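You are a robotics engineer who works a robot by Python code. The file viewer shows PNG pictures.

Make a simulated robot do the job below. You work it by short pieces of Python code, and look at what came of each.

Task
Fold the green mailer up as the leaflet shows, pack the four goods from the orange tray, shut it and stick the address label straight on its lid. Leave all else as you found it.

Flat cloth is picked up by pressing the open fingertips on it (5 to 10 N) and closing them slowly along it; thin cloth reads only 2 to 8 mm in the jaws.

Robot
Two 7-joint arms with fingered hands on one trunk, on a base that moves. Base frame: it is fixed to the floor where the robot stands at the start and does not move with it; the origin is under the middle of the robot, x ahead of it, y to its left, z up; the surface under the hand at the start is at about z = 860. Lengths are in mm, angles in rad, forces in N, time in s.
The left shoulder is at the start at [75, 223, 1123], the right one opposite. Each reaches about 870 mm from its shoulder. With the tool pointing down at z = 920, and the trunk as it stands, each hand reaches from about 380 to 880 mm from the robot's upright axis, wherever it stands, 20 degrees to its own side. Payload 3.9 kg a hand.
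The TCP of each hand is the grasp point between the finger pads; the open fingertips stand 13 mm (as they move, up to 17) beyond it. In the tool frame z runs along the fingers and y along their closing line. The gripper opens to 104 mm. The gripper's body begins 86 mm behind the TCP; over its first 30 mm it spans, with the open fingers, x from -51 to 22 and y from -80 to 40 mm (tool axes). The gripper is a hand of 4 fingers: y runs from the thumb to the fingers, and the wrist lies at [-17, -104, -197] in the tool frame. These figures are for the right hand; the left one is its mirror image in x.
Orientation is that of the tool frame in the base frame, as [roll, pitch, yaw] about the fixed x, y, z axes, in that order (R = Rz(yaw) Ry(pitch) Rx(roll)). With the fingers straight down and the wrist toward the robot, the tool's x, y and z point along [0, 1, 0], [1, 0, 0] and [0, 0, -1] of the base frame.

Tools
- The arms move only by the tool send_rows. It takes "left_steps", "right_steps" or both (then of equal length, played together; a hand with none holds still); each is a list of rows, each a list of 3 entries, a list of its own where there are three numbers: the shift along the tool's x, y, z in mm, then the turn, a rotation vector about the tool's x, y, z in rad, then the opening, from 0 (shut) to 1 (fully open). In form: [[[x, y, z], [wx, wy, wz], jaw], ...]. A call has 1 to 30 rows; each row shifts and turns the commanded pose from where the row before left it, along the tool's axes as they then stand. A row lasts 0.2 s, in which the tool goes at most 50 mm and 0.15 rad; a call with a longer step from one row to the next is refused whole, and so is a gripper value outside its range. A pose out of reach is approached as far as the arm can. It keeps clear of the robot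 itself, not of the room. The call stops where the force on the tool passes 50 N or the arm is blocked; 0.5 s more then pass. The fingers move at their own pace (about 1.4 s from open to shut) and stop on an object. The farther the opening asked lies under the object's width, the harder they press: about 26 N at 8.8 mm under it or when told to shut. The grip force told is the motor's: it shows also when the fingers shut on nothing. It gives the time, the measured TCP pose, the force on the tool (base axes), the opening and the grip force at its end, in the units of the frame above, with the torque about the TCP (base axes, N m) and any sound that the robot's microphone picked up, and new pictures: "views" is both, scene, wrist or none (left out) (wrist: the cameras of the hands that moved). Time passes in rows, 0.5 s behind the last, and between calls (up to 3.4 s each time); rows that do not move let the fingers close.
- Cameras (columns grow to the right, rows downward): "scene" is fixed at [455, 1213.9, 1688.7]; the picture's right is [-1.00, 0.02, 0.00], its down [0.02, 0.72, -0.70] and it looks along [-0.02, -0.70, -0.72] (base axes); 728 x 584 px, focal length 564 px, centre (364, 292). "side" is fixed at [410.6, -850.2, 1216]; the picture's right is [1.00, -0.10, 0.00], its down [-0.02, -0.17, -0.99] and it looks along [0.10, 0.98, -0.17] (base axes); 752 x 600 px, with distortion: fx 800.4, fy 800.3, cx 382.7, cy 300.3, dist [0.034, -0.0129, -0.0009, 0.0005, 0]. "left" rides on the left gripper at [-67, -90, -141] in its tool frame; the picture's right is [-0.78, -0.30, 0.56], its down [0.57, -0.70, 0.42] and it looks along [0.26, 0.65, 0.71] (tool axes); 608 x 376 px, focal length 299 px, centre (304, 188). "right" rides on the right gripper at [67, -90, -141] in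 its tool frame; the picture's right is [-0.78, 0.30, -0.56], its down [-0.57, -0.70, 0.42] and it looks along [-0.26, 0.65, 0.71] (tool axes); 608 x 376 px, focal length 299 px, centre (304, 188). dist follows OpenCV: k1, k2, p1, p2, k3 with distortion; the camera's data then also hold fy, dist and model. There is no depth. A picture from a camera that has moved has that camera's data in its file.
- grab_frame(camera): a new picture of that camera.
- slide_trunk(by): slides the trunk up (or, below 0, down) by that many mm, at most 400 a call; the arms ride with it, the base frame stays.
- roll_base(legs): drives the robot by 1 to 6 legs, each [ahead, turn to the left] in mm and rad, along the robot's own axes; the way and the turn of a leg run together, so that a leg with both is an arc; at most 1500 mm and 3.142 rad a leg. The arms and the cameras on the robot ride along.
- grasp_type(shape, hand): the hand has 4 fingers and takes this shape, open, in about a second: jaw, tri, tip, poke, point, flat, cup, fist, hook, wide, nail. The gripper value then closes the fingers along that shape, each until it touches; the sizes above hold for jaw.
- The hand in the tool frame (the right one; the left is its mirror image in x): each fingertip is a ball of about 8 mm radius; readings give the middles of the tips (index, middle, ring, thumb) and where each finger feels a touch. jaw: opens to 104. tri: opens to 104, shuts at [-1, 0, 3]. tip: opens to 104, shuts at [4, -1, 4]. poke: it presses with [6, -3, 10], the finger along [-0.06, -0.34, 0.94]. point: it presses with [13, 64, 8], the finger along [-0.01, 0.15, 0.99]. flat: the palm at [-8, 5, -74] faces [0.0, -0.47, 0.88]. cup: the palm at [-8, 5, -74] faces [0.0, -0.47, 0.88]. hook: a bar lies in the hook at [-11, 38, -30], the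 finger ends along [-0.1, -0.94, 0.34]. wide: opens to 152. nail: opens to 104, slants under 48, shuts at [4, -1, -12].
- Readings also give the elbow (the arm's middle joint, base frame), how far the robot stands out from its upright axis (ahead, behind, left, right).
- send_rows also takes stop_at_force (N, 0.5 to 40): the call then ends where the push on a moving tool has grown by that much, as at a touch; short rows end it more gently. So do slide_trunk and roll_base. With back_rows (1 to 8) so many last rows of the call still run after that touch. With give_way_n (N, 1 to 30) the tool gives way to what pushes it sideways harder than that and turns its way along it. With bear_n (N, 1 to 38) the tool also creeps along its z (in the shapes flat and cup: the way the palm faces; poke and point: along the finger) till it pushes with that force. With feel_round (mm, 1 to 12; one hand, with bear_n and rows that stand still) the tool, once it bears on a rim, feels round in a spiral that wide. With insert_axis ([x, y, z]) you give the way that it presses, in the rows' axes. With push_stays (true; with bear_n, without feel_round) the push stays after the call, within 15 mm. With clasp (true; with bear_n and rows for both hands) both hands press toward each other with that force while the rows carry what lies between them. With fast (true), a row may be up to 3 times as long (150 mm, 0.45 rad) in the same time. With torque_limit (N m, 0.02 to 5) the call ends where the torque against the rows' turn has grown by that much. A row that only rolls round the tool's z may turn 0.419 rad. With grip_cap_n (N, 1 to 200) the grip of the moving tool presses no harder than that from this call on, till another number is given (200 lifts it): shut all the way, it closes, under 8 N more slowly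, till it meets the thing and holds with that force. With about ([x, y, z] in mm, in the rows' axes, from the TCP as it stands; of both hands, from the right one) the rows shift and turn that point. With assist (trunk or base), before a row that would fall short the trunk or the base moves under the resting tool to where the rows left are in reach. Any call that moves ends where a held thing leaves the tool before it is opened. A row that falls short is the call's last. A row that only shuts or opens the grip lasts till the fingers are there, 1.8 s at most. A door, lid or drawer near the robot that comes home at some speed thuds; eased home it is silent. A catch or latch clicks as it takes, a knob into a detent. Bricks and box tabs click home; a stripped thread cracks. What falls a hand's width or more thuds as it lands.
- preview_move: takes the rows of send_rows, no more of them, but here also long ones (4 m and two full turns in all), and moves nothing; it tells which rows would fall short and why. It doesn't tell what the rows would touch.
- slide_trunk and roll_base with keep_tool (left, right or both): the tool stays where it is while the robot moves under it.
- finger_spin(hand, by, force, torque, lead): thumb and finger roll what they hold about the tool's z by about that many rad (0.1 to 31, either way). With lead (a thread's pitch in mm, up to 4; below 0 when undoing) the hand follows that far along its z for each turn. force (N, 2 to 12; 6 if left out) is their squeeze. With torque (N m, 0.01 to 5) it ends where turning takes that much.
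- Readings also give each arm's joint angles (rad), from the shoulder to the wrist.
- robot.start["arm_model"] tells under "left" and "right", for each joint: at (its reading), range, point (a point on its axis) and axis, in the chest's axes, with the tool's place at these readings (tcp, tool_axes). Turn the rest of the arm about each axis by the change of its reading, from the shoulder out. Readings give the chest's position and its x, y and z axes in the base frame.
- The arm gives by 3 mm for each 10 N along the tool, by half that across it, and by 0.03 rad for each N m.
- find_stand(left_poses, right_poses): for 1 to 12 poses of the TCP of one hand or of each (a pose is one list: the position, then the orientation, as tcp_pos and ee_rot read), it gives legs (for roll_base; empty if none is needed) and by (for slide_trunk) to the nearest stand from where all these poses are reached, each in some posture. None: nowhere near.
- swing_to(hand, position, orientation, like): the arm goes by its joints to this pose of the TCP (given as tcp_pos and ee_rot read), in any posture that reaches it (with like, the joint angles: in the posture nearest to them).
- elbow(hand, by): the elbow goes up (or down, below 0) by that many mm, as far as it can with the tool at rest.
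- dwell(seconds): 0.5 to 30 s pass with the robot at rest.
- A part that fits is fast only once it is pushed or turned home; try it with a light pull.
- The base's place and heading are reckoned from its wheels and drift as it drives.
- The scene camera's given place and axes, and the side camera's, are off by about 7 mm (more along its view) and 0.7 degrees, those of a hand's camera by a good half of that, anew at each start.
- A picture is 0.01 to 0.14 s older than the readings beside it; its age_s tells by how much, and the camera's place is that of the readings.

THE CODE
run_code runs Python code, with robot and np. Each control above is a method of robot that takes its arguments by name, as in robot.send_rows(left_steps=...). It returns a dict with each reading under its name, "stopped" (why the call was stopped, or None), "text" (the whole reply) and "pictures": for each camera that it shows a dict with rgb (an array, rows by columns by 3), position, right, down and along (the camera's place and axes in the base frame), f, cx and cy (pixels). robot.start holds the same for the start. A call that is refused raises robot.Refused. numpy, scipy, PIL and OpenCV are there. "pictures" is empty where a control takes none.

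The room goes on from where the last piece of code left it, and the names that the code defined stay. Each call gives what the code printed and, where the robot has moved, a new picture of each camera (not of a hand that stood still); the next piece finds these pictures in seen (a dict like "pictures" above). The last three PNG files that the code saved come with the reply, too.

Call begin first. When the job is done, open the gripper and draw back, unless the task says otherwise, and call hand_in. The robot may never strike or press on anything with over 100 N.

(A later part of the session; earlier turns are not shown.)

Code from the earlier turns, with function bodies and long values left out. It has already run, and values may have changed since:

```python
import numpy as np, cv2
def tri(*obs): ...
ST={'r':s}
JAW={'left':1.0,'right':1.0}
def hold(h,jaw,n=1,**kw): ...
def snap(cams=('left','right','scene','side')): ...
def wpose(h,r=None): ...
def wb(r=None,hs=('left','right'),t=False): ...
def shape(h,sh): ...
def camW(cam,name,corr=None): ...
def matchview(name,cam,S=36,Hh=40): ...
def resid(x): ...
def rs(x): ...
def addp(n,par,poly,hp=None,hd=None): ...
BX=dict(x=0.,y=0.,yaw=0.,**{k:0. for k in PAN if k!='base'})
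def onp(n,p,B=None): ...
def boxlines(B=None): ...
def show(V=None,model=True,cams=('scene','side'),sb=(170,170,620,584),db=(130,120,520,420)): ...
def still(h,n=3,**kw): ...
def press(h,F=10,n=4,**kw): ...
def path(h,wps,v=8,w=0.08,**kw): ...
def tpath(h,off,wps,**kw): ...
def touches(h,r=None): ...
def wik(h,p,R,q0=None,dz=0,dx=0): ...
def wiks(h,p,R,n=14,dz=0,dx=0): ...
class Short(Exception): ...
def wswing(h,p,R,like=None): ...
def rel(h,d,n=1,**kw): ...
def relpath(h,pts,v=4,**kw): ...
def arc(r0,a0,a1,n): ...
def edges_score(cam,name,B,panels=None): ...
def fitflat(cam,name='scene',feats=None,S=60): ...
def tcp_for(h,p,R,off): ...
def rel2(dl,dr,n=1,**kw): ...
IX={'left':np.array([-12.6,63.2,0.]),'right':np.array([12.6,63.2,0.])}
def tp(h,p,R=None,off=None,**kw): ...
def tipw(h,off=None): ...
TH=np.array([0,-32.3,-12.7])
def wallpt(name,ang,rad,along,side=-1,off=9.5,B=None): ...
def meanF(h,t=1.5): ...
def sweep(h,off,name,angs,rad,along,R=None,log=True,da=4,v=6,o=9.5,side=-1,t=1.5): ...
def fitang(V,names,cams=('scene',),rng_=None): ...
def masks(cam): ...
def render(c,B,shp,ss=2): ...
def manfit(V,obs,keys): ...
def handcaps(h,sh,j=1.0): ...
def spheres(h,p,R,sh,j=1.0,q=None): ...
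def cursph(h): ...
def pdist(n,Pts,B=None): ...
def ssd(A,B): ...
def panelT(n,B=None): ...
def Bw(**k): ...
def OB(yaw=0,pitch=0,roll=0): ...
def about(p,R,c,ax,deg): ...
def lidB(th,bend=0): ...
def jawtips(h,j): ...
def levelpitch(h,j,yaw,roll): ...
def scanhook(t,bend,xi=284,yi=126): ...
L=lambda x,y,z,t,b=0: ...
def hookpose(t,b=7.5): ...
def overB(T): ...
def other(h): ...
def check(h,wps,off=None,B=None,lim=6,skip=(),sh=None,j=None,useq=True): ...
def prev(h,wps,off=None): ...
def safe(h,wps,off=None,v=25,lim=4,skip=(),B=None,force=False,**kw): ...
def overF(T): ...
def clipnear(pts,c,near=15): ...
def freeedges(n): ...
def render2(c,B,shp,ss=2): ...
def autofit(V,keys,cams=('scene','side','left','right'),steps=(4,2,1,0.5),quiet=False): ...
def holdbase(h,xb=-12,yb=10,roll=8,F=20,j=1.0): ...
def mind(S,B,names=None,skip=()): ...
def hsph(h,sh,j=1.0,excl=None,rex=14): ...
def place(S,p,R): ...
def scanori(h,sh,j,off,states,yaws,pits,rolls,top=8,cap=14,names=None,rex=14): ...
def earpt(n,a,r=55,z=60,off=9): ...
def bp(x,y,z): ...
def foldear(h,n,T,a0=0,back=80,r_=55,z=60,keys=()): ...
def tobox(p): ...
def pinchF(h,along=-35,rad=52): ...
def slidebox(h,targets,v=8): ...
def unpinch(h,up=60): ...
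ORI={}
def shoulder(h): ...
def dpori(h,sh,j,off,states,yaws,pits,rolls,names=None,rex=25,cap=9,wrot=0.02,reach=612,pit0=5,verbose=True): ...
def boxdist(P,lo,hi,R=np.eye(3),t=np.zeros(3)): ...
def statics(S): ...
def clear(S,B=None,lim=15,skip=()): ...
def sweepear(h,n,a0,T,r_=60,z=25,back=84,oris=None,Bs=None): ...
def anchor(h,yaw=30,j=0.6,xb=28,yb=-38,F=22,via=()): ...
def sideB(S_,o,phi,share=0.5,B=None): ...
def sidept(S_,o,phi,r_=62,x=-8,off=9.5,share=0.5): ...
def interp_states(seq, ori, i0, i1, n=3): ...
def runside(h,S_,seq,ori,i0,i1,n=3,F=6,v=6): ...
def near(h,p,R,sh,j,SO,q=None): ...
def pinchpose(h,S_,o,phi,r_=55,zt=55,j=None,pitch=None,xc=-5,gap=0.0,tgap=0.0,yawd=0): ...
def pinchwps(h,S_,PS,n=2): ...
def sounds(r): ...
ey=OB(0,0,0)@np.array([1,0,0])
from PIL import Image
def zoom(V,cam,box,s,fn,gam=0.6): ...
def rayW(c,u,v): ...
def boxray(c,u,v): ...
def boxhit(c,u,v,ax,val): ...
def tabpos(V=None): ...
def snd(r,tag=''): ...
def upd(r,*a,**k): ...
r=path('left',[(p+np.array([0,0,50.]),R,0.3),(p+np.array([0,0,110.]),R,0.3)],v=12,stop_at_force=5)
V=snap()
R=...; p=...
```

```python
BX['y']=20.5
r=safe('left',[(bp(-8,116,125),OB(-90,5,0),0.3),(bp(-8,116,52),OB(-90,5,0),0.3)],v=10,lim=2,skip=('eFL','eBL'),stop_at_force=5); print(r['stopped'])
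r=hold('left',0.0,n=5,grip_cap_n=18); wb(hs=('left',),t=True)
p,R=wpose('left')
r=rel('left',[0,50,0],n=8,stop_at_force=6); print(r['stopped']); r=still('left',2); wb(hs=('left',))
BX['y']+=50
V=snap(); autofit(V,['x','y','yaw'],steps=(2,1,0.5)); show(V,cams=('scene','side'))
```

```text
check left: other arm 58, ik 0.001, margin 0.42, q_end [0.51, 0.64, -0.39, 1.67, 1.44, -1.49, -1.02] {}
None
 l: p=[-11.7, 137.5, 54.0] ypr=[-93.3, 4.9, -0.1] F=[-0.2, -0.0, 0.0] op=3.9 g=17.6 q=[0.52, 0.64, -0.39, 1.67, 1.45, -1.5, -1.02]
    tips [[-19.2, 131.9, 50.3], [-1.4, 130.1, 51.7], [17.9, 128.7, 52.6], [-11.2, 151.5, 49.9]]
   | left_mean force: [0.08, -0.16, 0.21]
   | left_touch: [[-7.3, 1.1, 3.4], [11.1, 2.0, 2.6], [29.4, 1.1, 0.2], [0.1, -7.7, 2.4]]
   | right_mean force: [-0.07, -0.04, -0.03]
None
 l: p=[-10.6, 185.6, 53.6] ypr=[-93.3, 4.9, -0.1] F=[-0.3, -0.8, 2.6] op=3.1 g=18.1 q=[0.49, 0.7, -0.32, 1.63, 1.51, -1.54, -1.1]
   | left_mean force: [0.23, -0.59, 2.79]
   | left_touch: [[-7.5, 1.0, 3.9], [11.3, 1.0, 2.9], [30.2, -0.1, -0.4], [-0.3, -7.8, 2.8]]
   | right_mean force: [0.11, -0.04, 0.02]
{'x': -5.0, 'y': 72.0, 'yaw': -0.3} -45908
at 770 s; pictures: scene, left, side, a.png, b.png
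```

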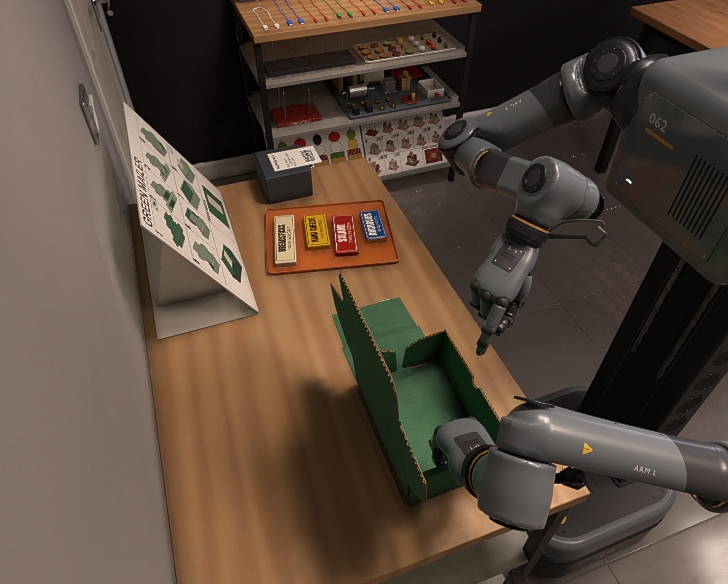

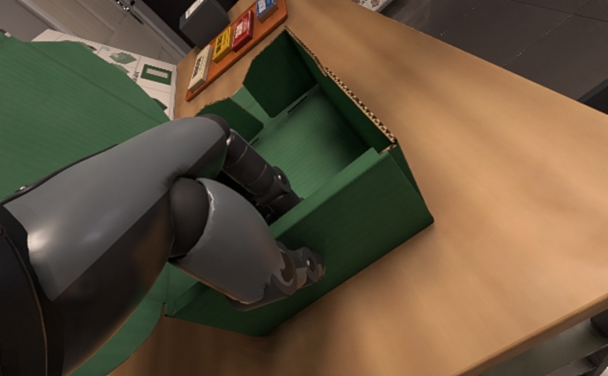

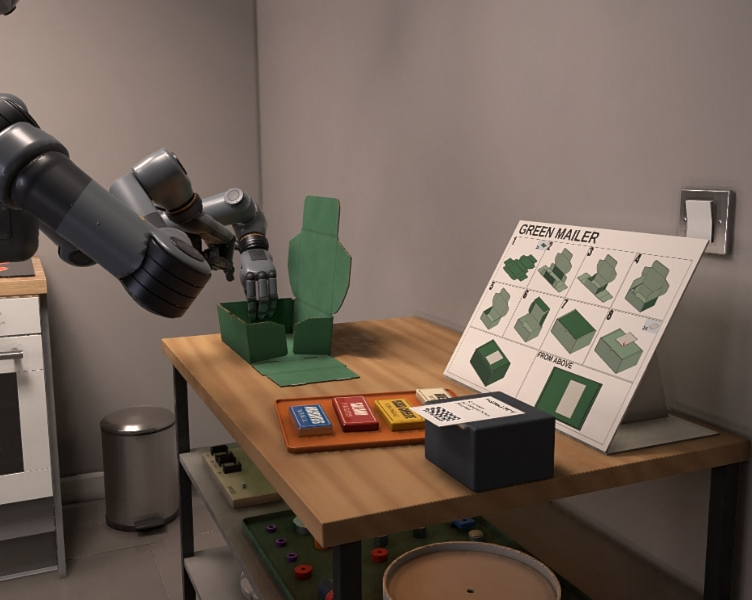

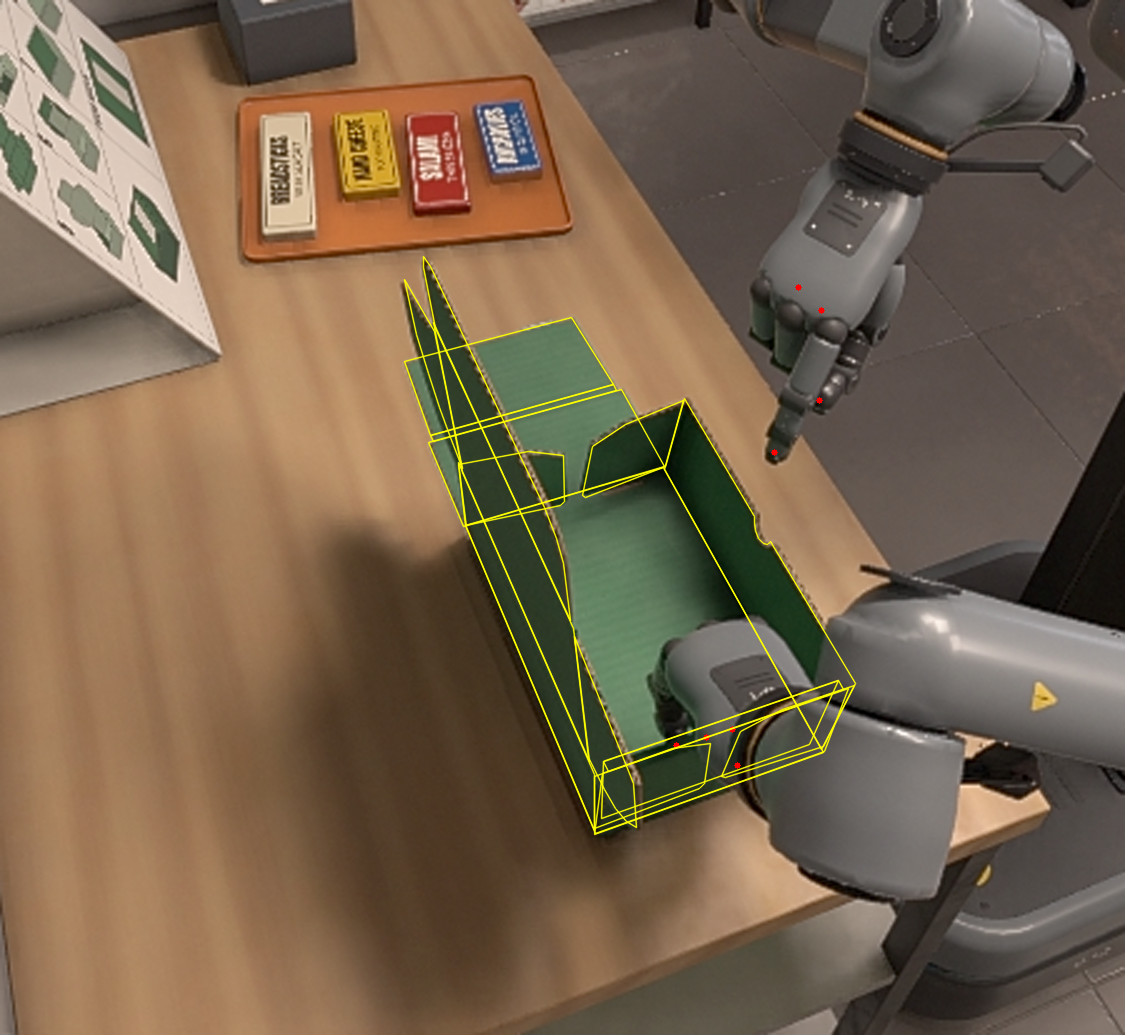

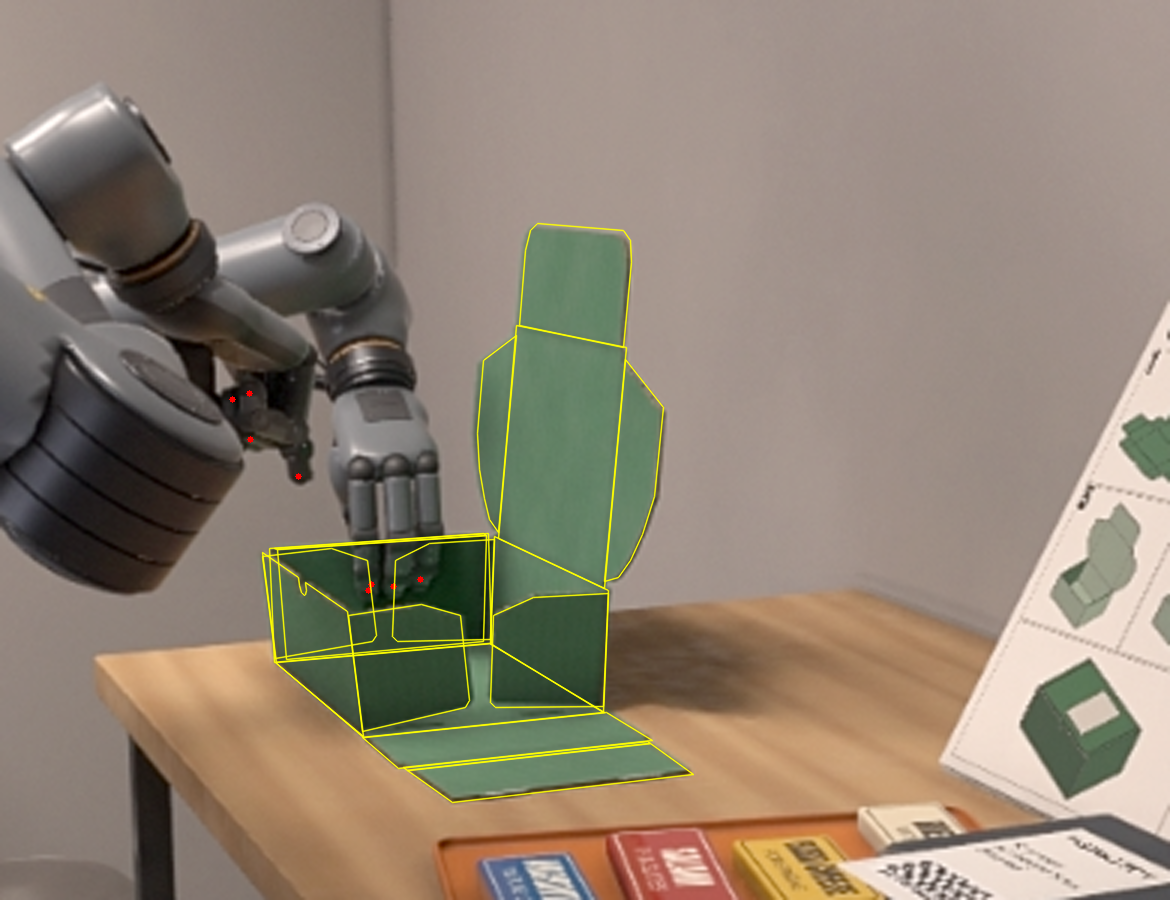

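```python
r=safe('right',[(np.array([-110,-110,175.]),OB(55,10,0)),(np.array([-50,-190,150.]),OB(80,20,0))],v=25,lim=6)
r=shape('right','nail'); r=hold('right',0.45,n=3); wb(hs=('right',),t=True)
RR=OB(90,30,0)
wR=[(bp(-8,-310,70),RR),(bp(-8,-310,18),RR)]
r=safe('right',wR,TH,v=12,lim=3,stop_at_force=4); wb(t=True); print(tobox(tipw('right',TH)))
```

```text
check right: other arm 108, ik 0.001, margin 0.03, q_end [0.29, 0.25, 0.26, 2.0, 1.3, -1.88, -0.87] {}
 r: p=[-50.8, -189.5, 151.5] ypr=[79.7, 20.2, -0.1] F=[-0.6, 0.6, 0.3] op=46.2 g=0.1 q=[0.24, 0.5, 0.14, 2.0, 1.49, -1.66, -0.82]
    tips [[-55.8, -162.7, 171.4], [-43.4, -210.2, 193.1], [-26.1, -219.6, 199.7], [-56.5, -224.3, 152.6]]
   | left_mean force: [0.24, 0.45, 2.7]
   | left_touch: [[-8.1, 1.9, 3.9], [11.2, 0.7, 3.2], [29.7, -0.1, -0.1], [0.1, -7.4, 3.4]]
   | right_mean force: [-0.07, -0.15, 0.1]
check right: other arm 301, ik 0.001, margin 0.28, q_end [0.35, 0.43, 0.1, 1.39, 1.58, -1.69, -1.39] {}
 l: p=[-10.6, 185.8, 53.4] ypr=[-93.2, 4.8, -0.2] F=[0.3, 0.1, 2.1] op=3.7 g=18.3 q=[0.48, 0.7, -0.32, 1.64, 1.51, -1.54, -1.1]
    tips [[-18.1, 178.7, 49.4], [0.2, 176.6, 49.6], [19.4, 177.2, 53.2], [-10.0, 199.8, 49.3]]
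 r: p=[-14.6, -203.4, 23.7] ypr=[89.6, 29.6, 0.3] F=[-0.3, 0.4, 0.3] op=47.3 g=0.0 q=[0.36, 0.44, 0.09, 1.4, 1.58, -1.69, -1.38]
    tips [[-24.1, -181.5, 47.6], [-3.6, -229.0, 61.6], [15.2, -236.3, 67.0], [-14.2, -238.4, 19.0]]
   | left_touch: [[-8.3, 1.9, 3.2], [11.9, 0.4, 2.8], [30.0, 0.7, 0.5], [0.3, -8.4, 2.9]]
[  -8.15584381 -309.83237759   18.78915485]
at 782 s; pictures: scene, right, side
```

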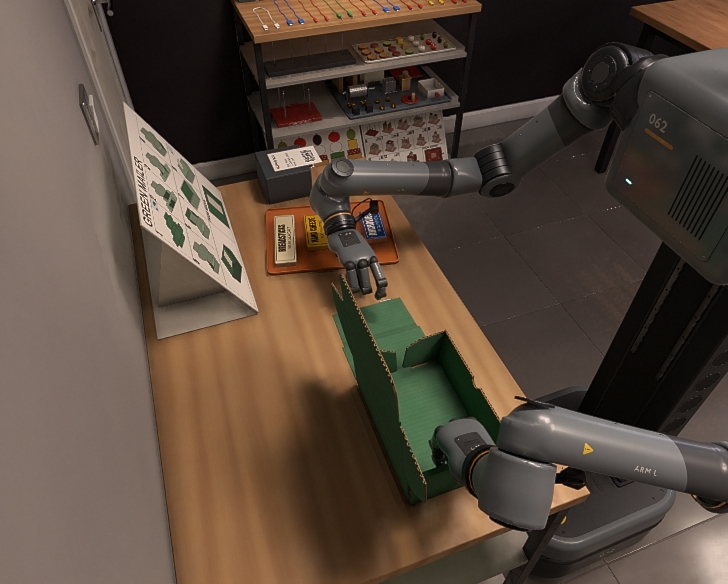

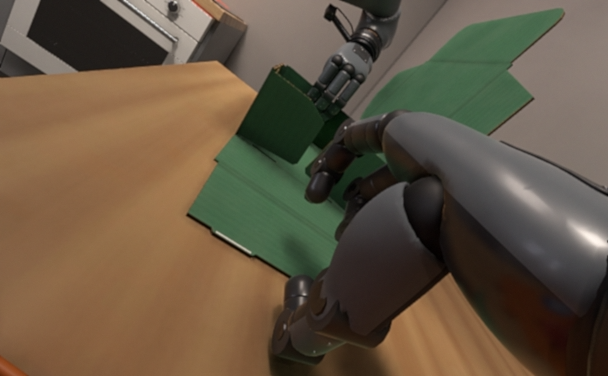

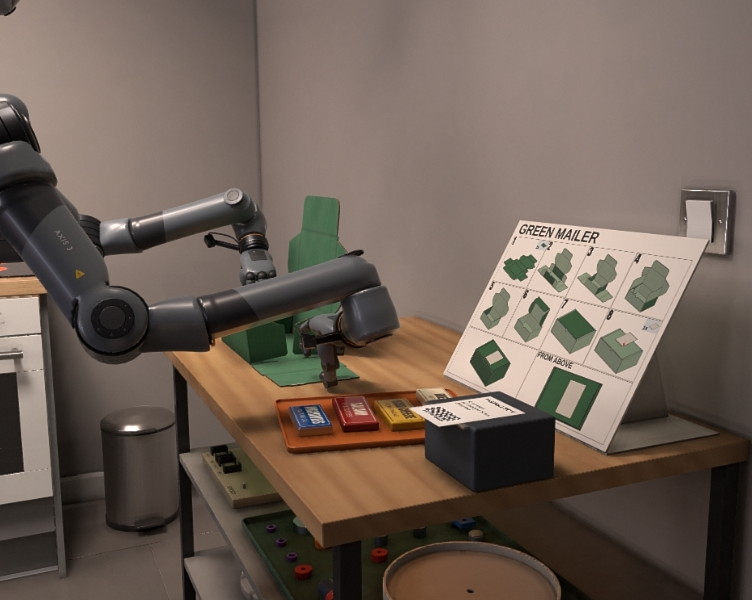

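```python
ex=bp(1,0,0)-bp(0,0,0); ey=bp(0,1,0)-bp(0,0,0)
r=rel('left',[0,0,-1.2],n=2); r=still('left',2); print(meanF('left'))
pL0,RL0=wpose('left')
c=bp(0,120.5,0)
w_=[about(pL0+np.array([0,0,-1.5]),RL0,c,ex,-d) for d in (1,2,3,4,4.8)]
print([np.round(w[0],1) for w in w_])
r=path('left',w_,v=1.0,w=0.02,stop_at_force=8); print(r['stopped']); r=still('left',3); wb(hs=('left',))
V=snap()
cr=camW(V['right'],'right')
Image.fromarray(V['right']['rgb']).resize((1216,752),Image.LANCZOS).save('a.png')
zoom(V,'side',(200,280,400,420),5,'b.png',0.8)
```

```text
[ 1.1355002  -0.06884254  3.98      ]
[array([-11.1, 186.7,  52. ]), array([-11.1, 187.6,  52.1]), array([-11.1, 188.6,  52.2]), array([-11.1, 189.5,  52.2]), array([-11.1, 190.2,  52.3])]
None
 l: p=[-12.7, 189.1, 53.0] ypr=[-92.9, 9.6, 0.1] F=[-0.1, -1.1, 4.0] op=3.3 g=18.0 q=[0.46, 0.7, -0.27, 1.6, 1.57, -1.53, -1.16]
   | left_mean force: [0.39, -1.33, 4.78]
   | left_touch: [[-7.8, 3.1, 3.6], [11.2, 1.5, 3.0], [30.7, 0.9, 0.0], [0.7, -7.1, 3.6]]
   | right_mean force: [0.14, -0.06, -0.13]
at 787 s; pictures: scene, left, side, a.png, b.png
```

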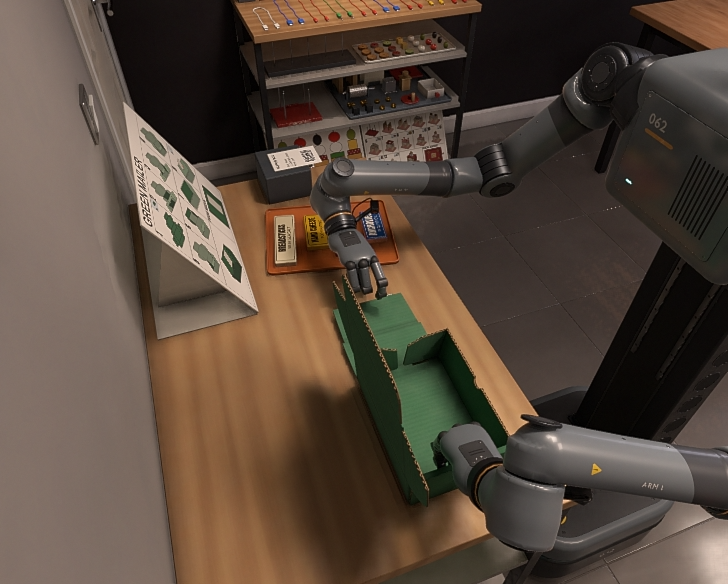

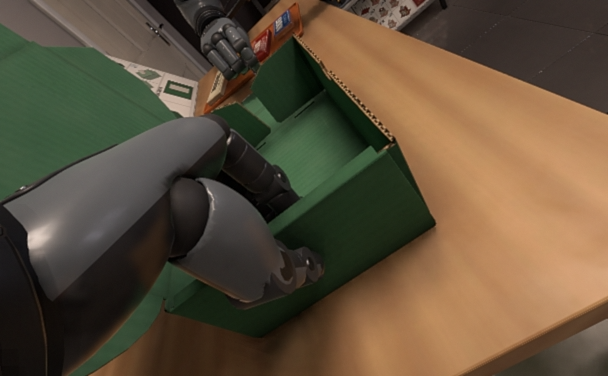

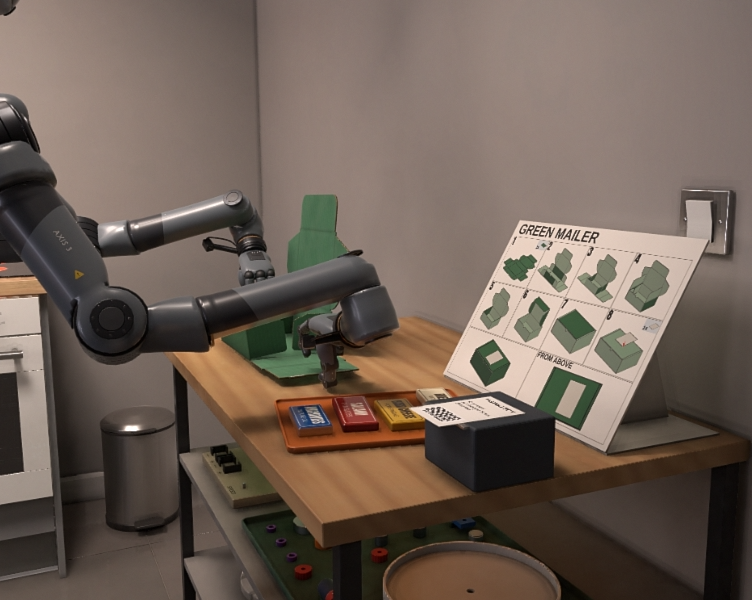

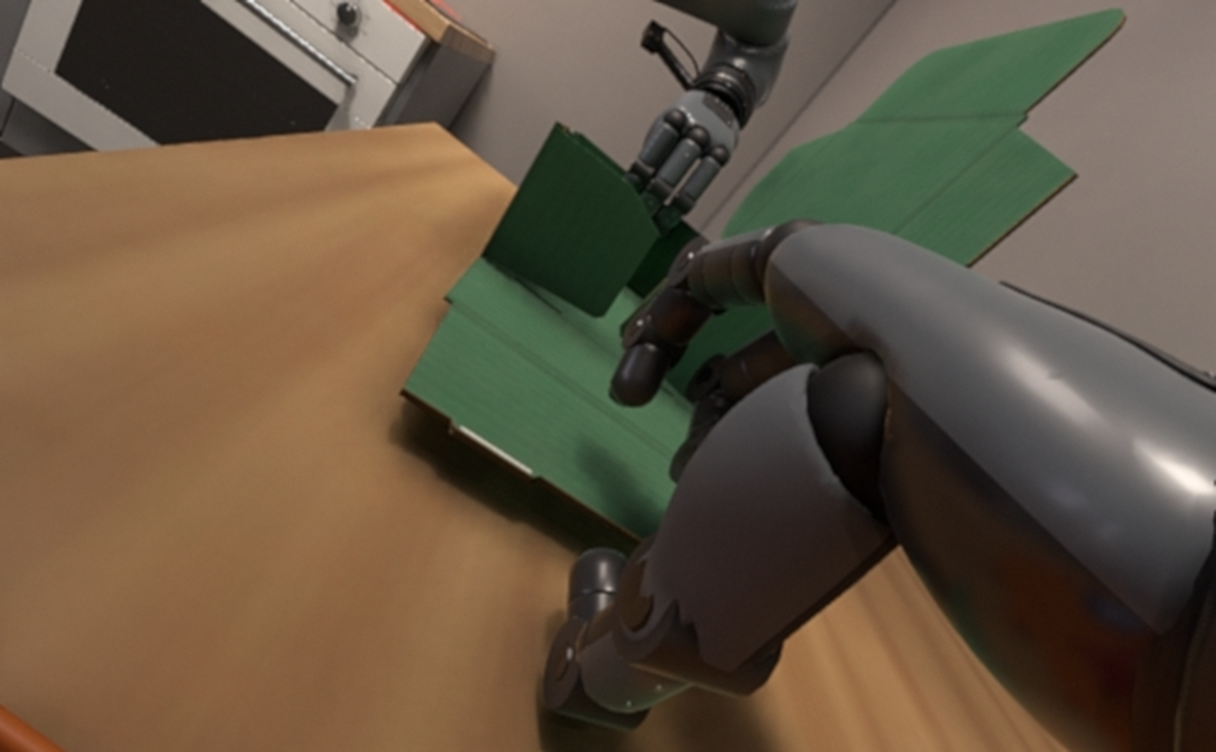

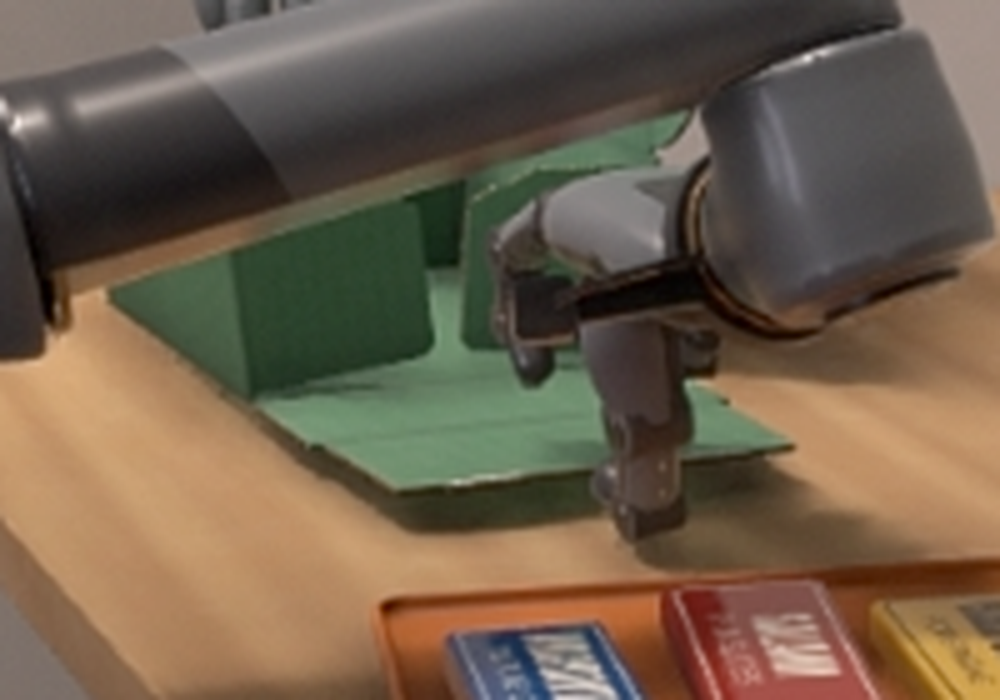

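```python
cs=camW(V['side'],'side')
for nm,(u,v) in dict(corner=(201,196.5),tab=(267,239)).items():
    print(nm,[np.round(boxhit(cr,u,v,1,y),1) for y in (-279,-282.5,-286)])
print(np.round(tobox(tri((cr,201,196.5),(cs,200+397/5,280+491/5))[0] if isinstance(tri((cr,201,196.5),(cs,200+397/5,280+491/5)),tuple) else tri((cr,201,196.5),(cs,200+397/5,280+491/5))),1))
print(np.round(tobox(tipw('right',TH)),1))
```

```text
corner [array([ -72.5, -279. ,   14.4]), array([ -72.6, -282.5,   16.5]), array([ -72.6, -286. ,   18.6])]
tab [array([ -27.7, -279. ,   14.1]), array([ -28.8, -282.5,   16.2]), array([ -29.9, -286. ,   18.2])]
[ -72.5 -282.6   16.4]
[  -8.5 -310.4   18. ]
at 787 s; pictures: none, as the robot has not moved
```

```python
def relR(h,d,ax=None,deg=0,n=3,**kw):
    # relative step from the commanded pose: shift d (W) and turn about ax (W)
    p,R=wpose(h)
    rows=[[list(R.T@np.array(d,float)/n), list(R.T@np.array(ax,float)*np.radians(deg)/n) if ax is not None else [0,0,0], JAW[h]] for _ in range(n)]
    return upd(robot.send_rows(**{h+'_steps':[[[float(x) for x in a],[float(x) for x in b],float(j)] for a,b,j in rows]},**kw))
r=relR('left',ey*2.4+np.array([0,0,-0.2]),ex,-2.2,n=4); r=still('left',3); wb(hs=('left',))
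V=snap()
Image.fromarray(V['right']['rgb']).resize((1216,752),Image.LANCZOS).save('a.png')
```

```text
l: p=[-11.0, 191.0, 53.4] ypr=[-93.0, 12.1, 0.3] F=[0.5, -1.3, 5.8] op=3.2 g=19.0 q=[0.45, 0.69, -0.25, 1.58, 1.6, -1.54, -1.19]
   | left_mean force: [1.32, -1.2, 5.84]
   | left_touch: [[-8.1, 1.9, 3.4], [10.7, 1.8, 2.4], [30.3, 0.6, 0.4], [0.6, -8.1, 3.2]]
   | right_mean force: [-0.19, 0.05, -0.02]
at 789 s; pictures: scene, side, a.png
```

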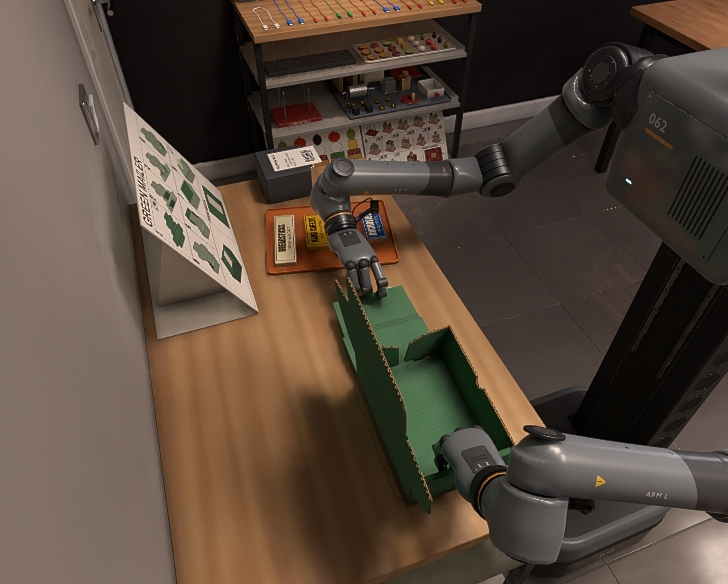

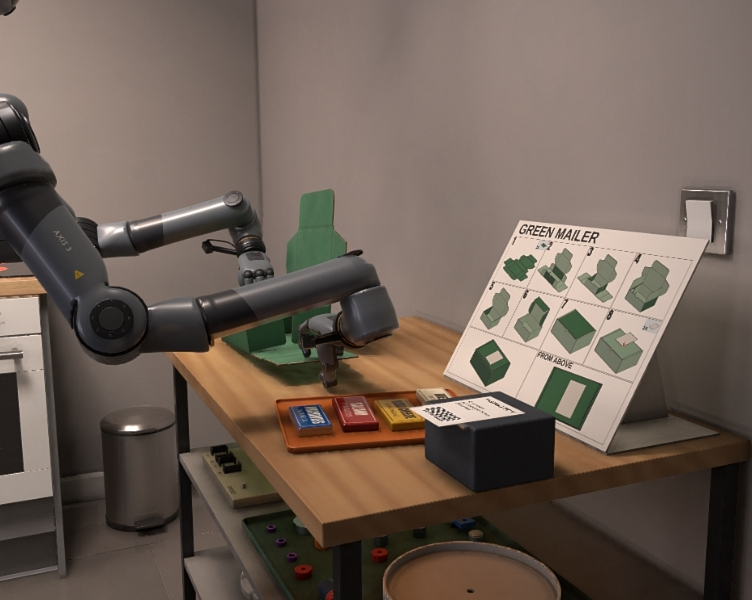

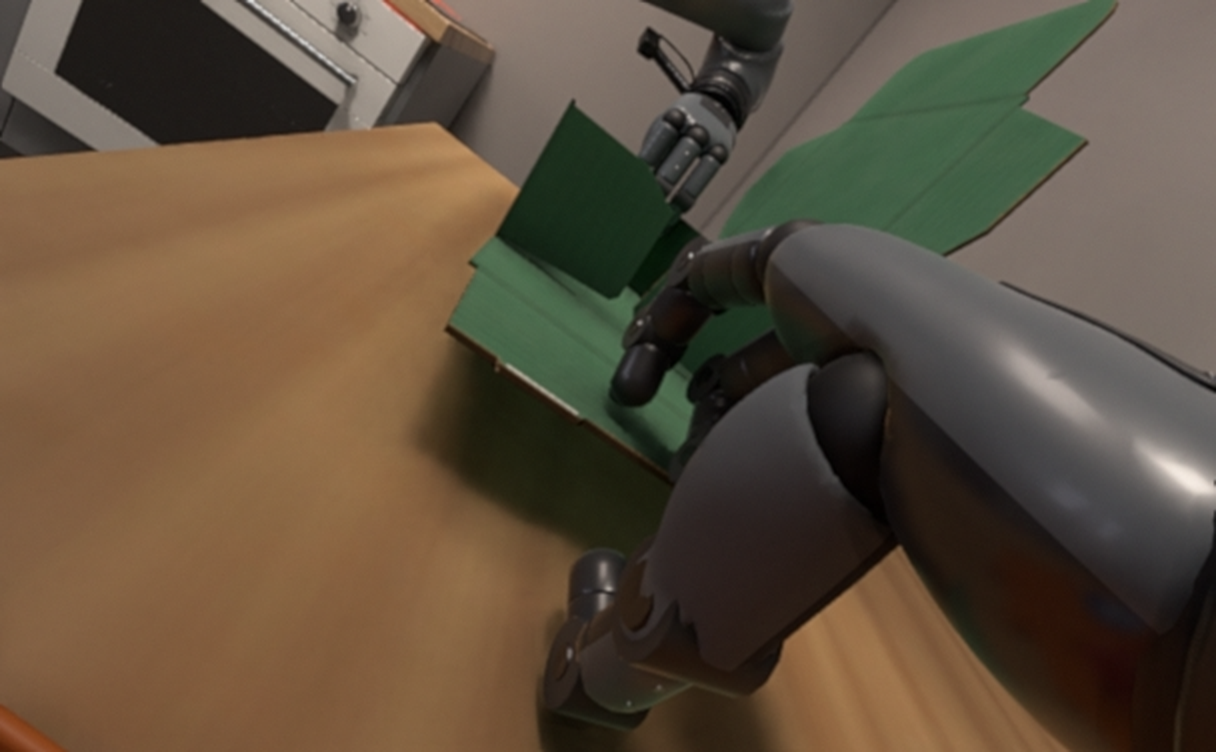

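```python
print(np.round(boxhit(cr,223,165,1,-281),1))
r=tpath('right',TH,[(bp(-8,-290,19),RR),(bp(-8,-270,19),RR)],v=5,stop_at_force=3); print(r['stopped'])
r=relR('left',-ey*5.5+np.array([0,0,1.5]),ex,6.5,n=8); r=still('left',3); wb(t=True)
r=hold('left',0.28,n=4,grip_cap_n=200); wb(t=True)
V=snap(); BX.update(sideB('R',7,6)); show(V,cams=('scene','hands'))
```

```text
[ -72.9 -281.    38.3]
None
 l: p=[-13.5, 187.2, 53.0] ypr=[-92.9, 5.4, 0.0] F=[0.2, 0.8, 3.0] op=3.2 g=17.9 q=[0.48, 0.7, -0.31, 1.64, 1.51, -1.54, -1.11]
    tips [[-21.0, 180.0, 49.1], [-3.0, 179.8, 49.6], [15.8, 179.1, 52.7], [-12.5, 200.9, 48.8]]
 r: p=[-13.0, -163.8, 24.6] ypr=[89.7, 30.2, 0.1] F=[-0.3, -0.2, 0.1] op=47.4 g=0.0 q=[0.34, 0.39, 0.05, 1.46, 1.55, -1.64, -1.34]
    tips [[-22.6, -142.1, 48.7], [-2.0, -189.8, 62.2], [16.7, -197.1, 67.6], [-12.6, -198.7, 19.6]]
   | left_mean force: [-0.01, 0.97, 2.95]
   | left_touch: [[-7.6, 2.5, 3.6], [11.2, 0.8, 4.4], [31.1, 1.0, 0.7], [0.8, -7.9, 3.4]]
   | right_mean force: [0.03, 0.66, -0.73]
   | right_touch: [-, -, -, [-0.5, -26.8, -18.4]]
 l: p=[-11.2, 186.1, 51.2] ypr=[-93.1, 5.5, -0.2] F=[0.1, -1.1, -1.0] op=29.7 g=0.1 q=[0.48, 0.7, -0.32, 1.63, 1.51, -1.54, -1.11]
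    tips [[-21.9, 164.8, 49.9], [-1.3, 163.4, 49.3], [18.0, 161.9, 53.2], [-10.6, 209.4, 46.8]]
 r: p=[-12.8, -163.9, 24.4] ypr=[89.7, 30.2, 0.1] F=[0.3, 0.4, -0.8] op=48.4 g=0.1 q=[0.34, 0.39, 0.05, 1.46, 1.55, -1.64, -1.34]
    tips [[-22.4, -142.2, 48.5], [-1.9, -189.9, 62.0], [16.9, -197.1, 67.4], [-12.7, -198.7, 18.0]]
   | left_mean force: [0.06, 0.32, 0.75]
   | right_mean force: [0.01, -0.1, -0.54]
   | right_touch: [-, -, -, [-0.3, -27.6, -19.3]]
at 796 s; pictures: scene, right, left, side, a.png, c.png
```

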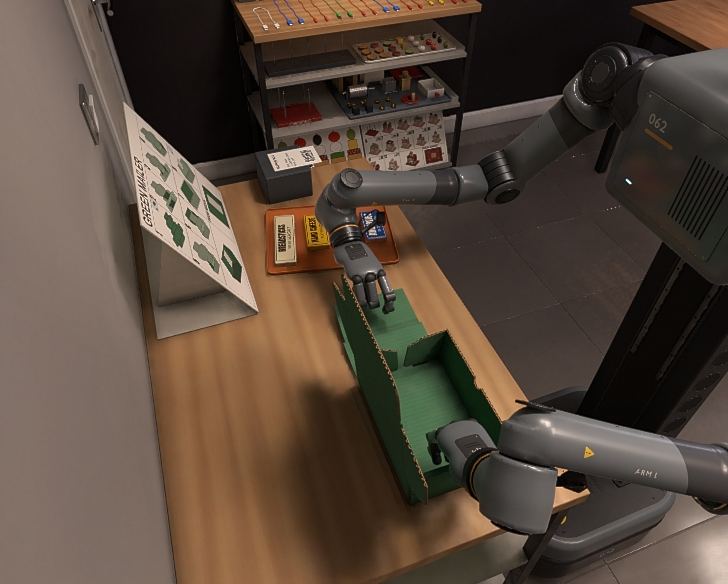

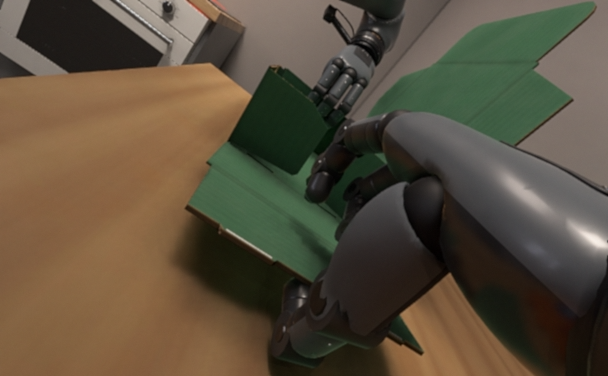

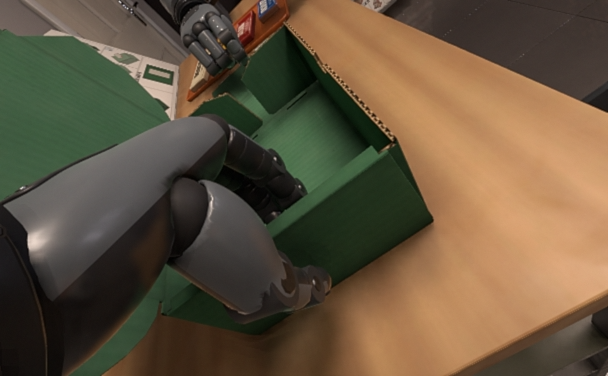

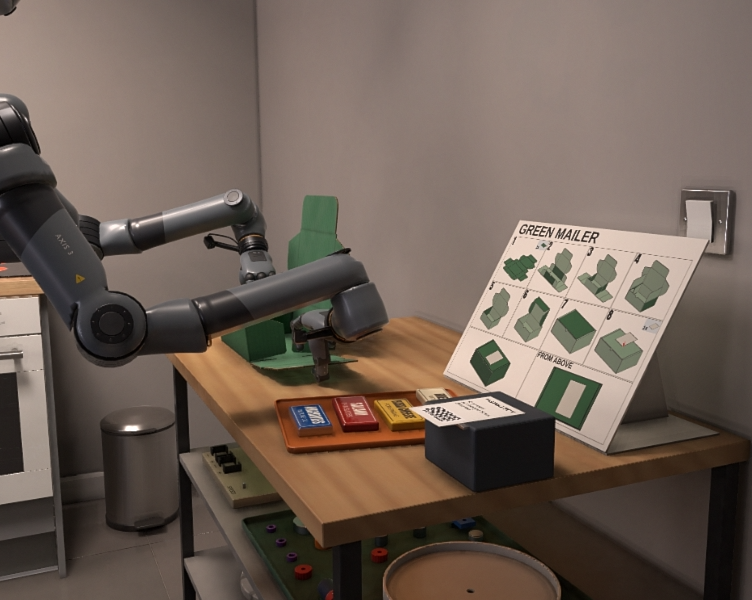

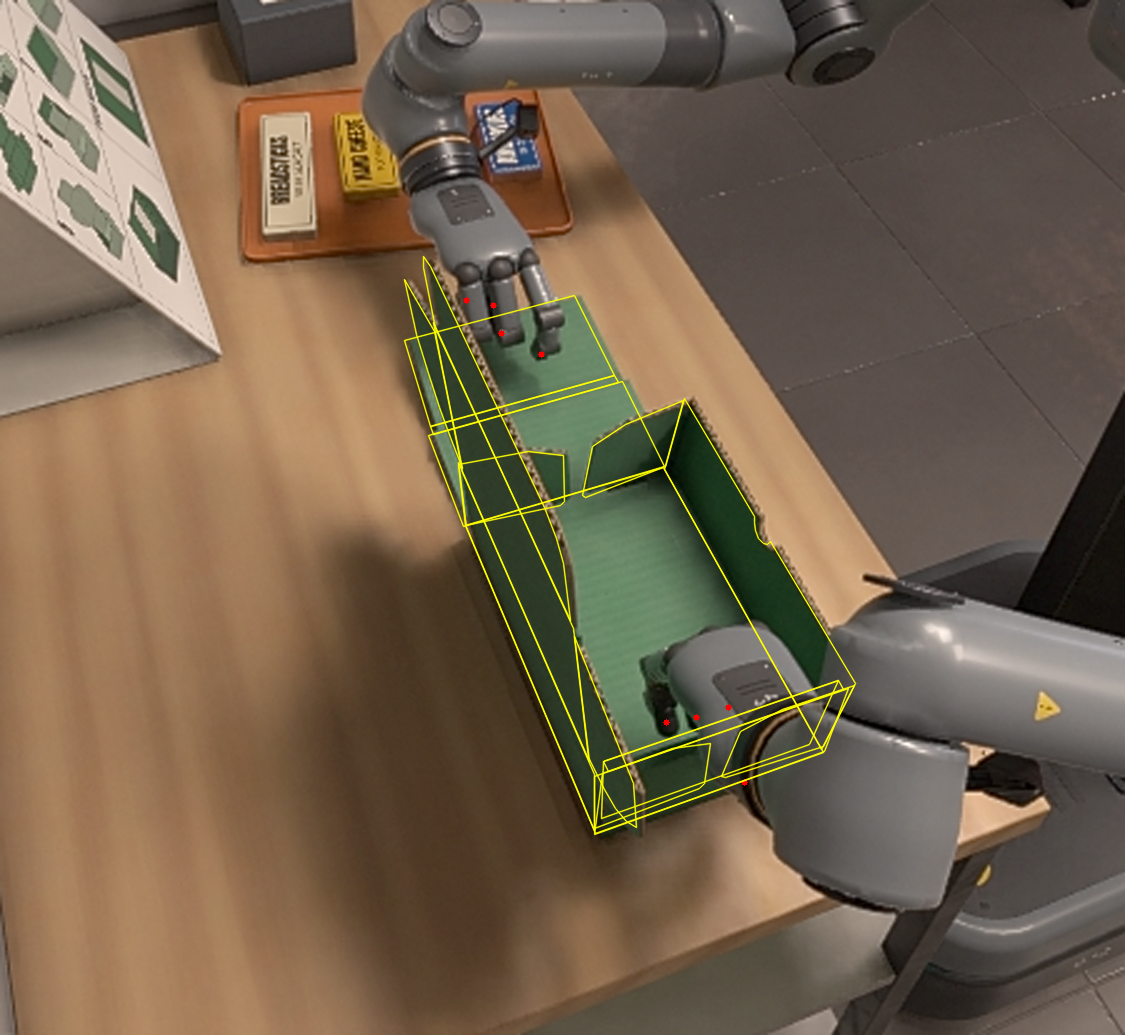

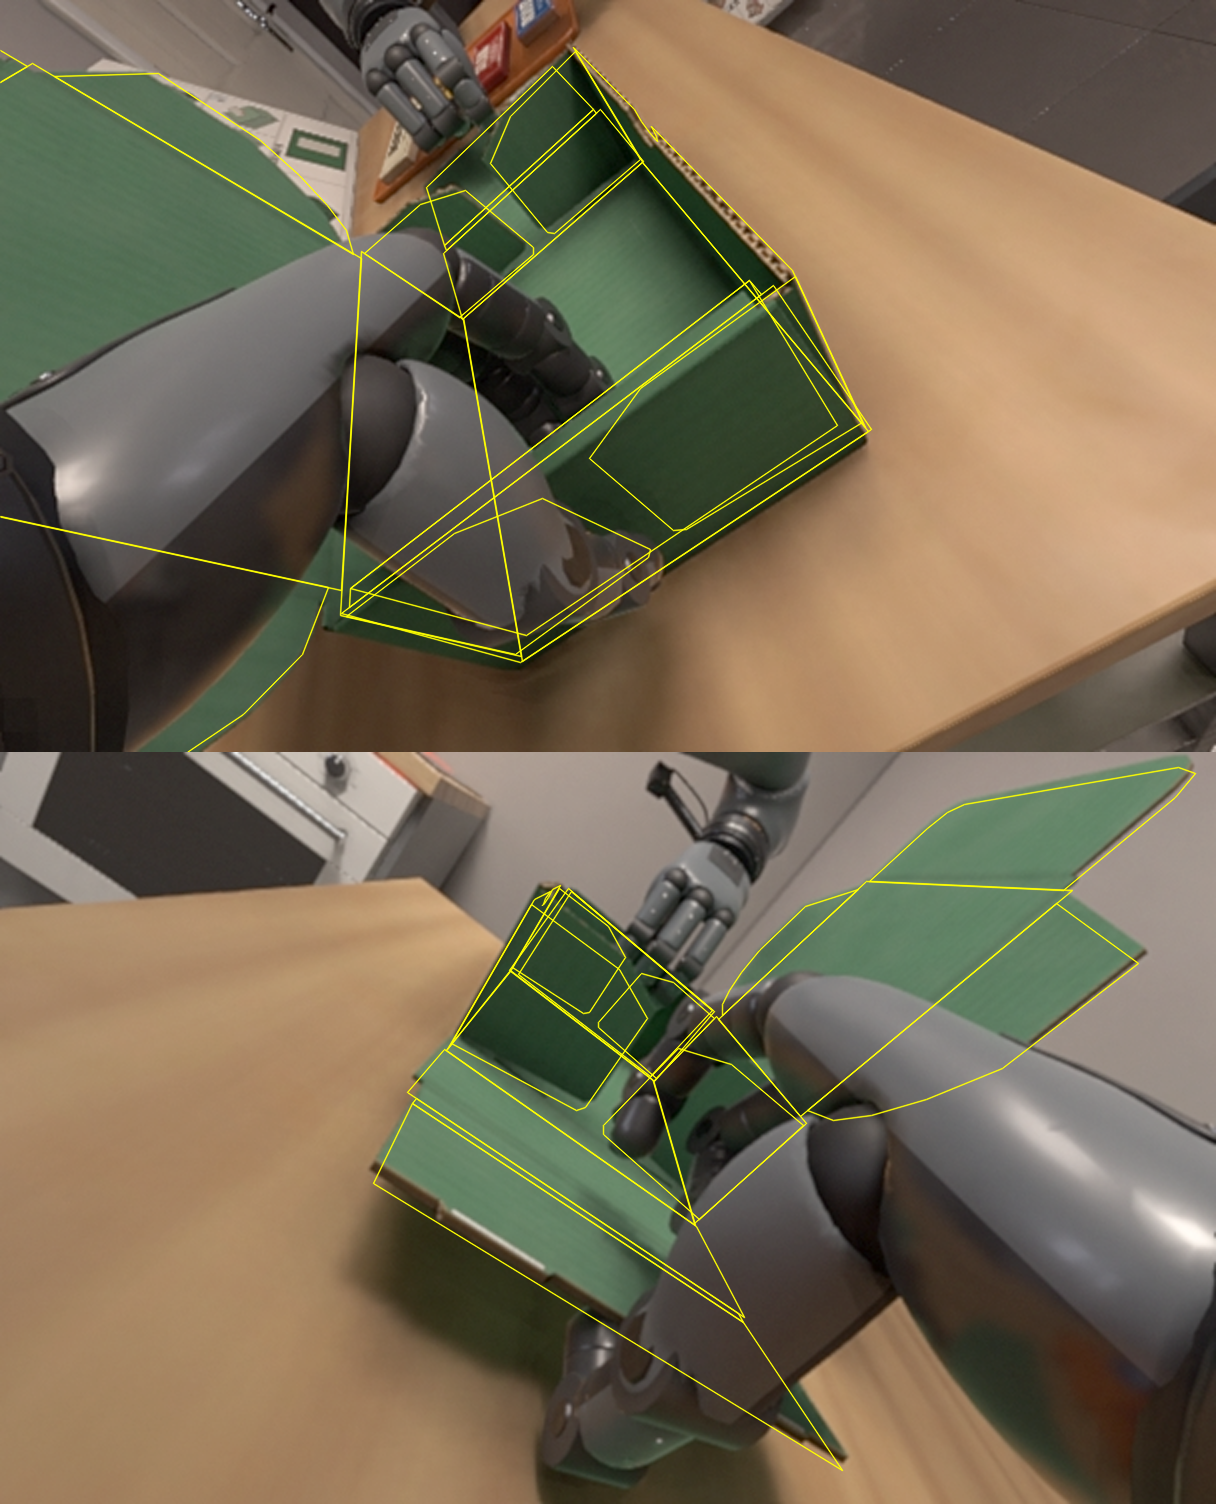

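```python
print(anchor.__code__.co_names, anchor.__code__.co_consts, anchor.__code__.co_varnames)
BX['y']=74
p,R=wpose('left')
r=path('left',[(p+np.array([0,0,75.]),R,0.28)],v=10,stop_at_force=3); print(r['stopped'])
for yaw in (30,40,50):
  for yb in (38,30):
    R=OB(-yaw,levelpitch('left',0.6,-yaw,0),0)
    f,t=jawtips('left',0.6)
    p=bp(28,yb,11.5)-R@np.array(f)
    print(yaw,yb,np.round(p),clear(spheres('left',p,R,'jaw',0.6),BX,lim=15,skip=('base',)))
```

```text
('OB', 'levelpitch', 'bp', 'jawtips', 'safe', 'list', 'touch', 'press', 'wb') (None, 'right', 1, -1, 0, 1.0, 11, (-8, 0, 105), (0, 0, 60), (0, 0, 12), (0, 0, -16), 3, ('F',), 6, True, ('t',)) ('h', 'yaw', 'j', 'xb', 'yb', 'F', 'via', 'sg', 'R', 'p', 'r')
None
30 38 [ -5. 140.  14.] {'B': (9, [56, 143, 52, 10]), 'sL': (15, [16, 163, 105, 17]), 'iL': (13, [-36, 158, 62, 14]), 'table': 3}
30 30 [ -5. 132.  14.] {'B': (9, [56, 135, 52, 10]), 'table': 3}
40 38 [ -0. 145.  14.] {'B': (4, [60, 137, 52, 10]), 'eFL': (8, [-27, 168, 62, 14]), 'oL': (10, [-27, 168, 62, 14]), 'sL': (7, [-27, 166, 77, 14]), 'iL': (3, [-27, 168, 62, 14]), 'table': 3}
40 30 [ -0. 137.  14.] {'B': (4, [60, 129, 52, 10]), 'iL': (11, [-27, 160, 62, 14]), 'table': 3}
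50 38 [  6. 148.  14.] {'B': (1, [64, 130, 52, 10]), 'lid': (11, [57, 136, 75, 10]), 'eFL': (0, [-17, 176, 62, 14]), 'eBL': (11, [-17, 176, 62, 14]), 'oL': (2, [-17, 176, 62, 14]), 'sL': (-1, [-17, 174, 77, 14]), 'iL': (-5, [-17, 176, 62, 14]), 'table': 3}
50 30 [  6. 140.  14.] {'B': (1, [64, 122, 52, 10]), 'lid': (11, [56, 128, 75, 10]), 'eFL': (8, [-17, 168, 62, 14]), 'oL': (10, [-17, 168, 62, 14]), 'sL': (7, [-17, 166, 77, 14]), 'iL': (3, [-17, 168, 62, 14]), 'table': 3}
at 799 s; pictures: scene, left, side
```

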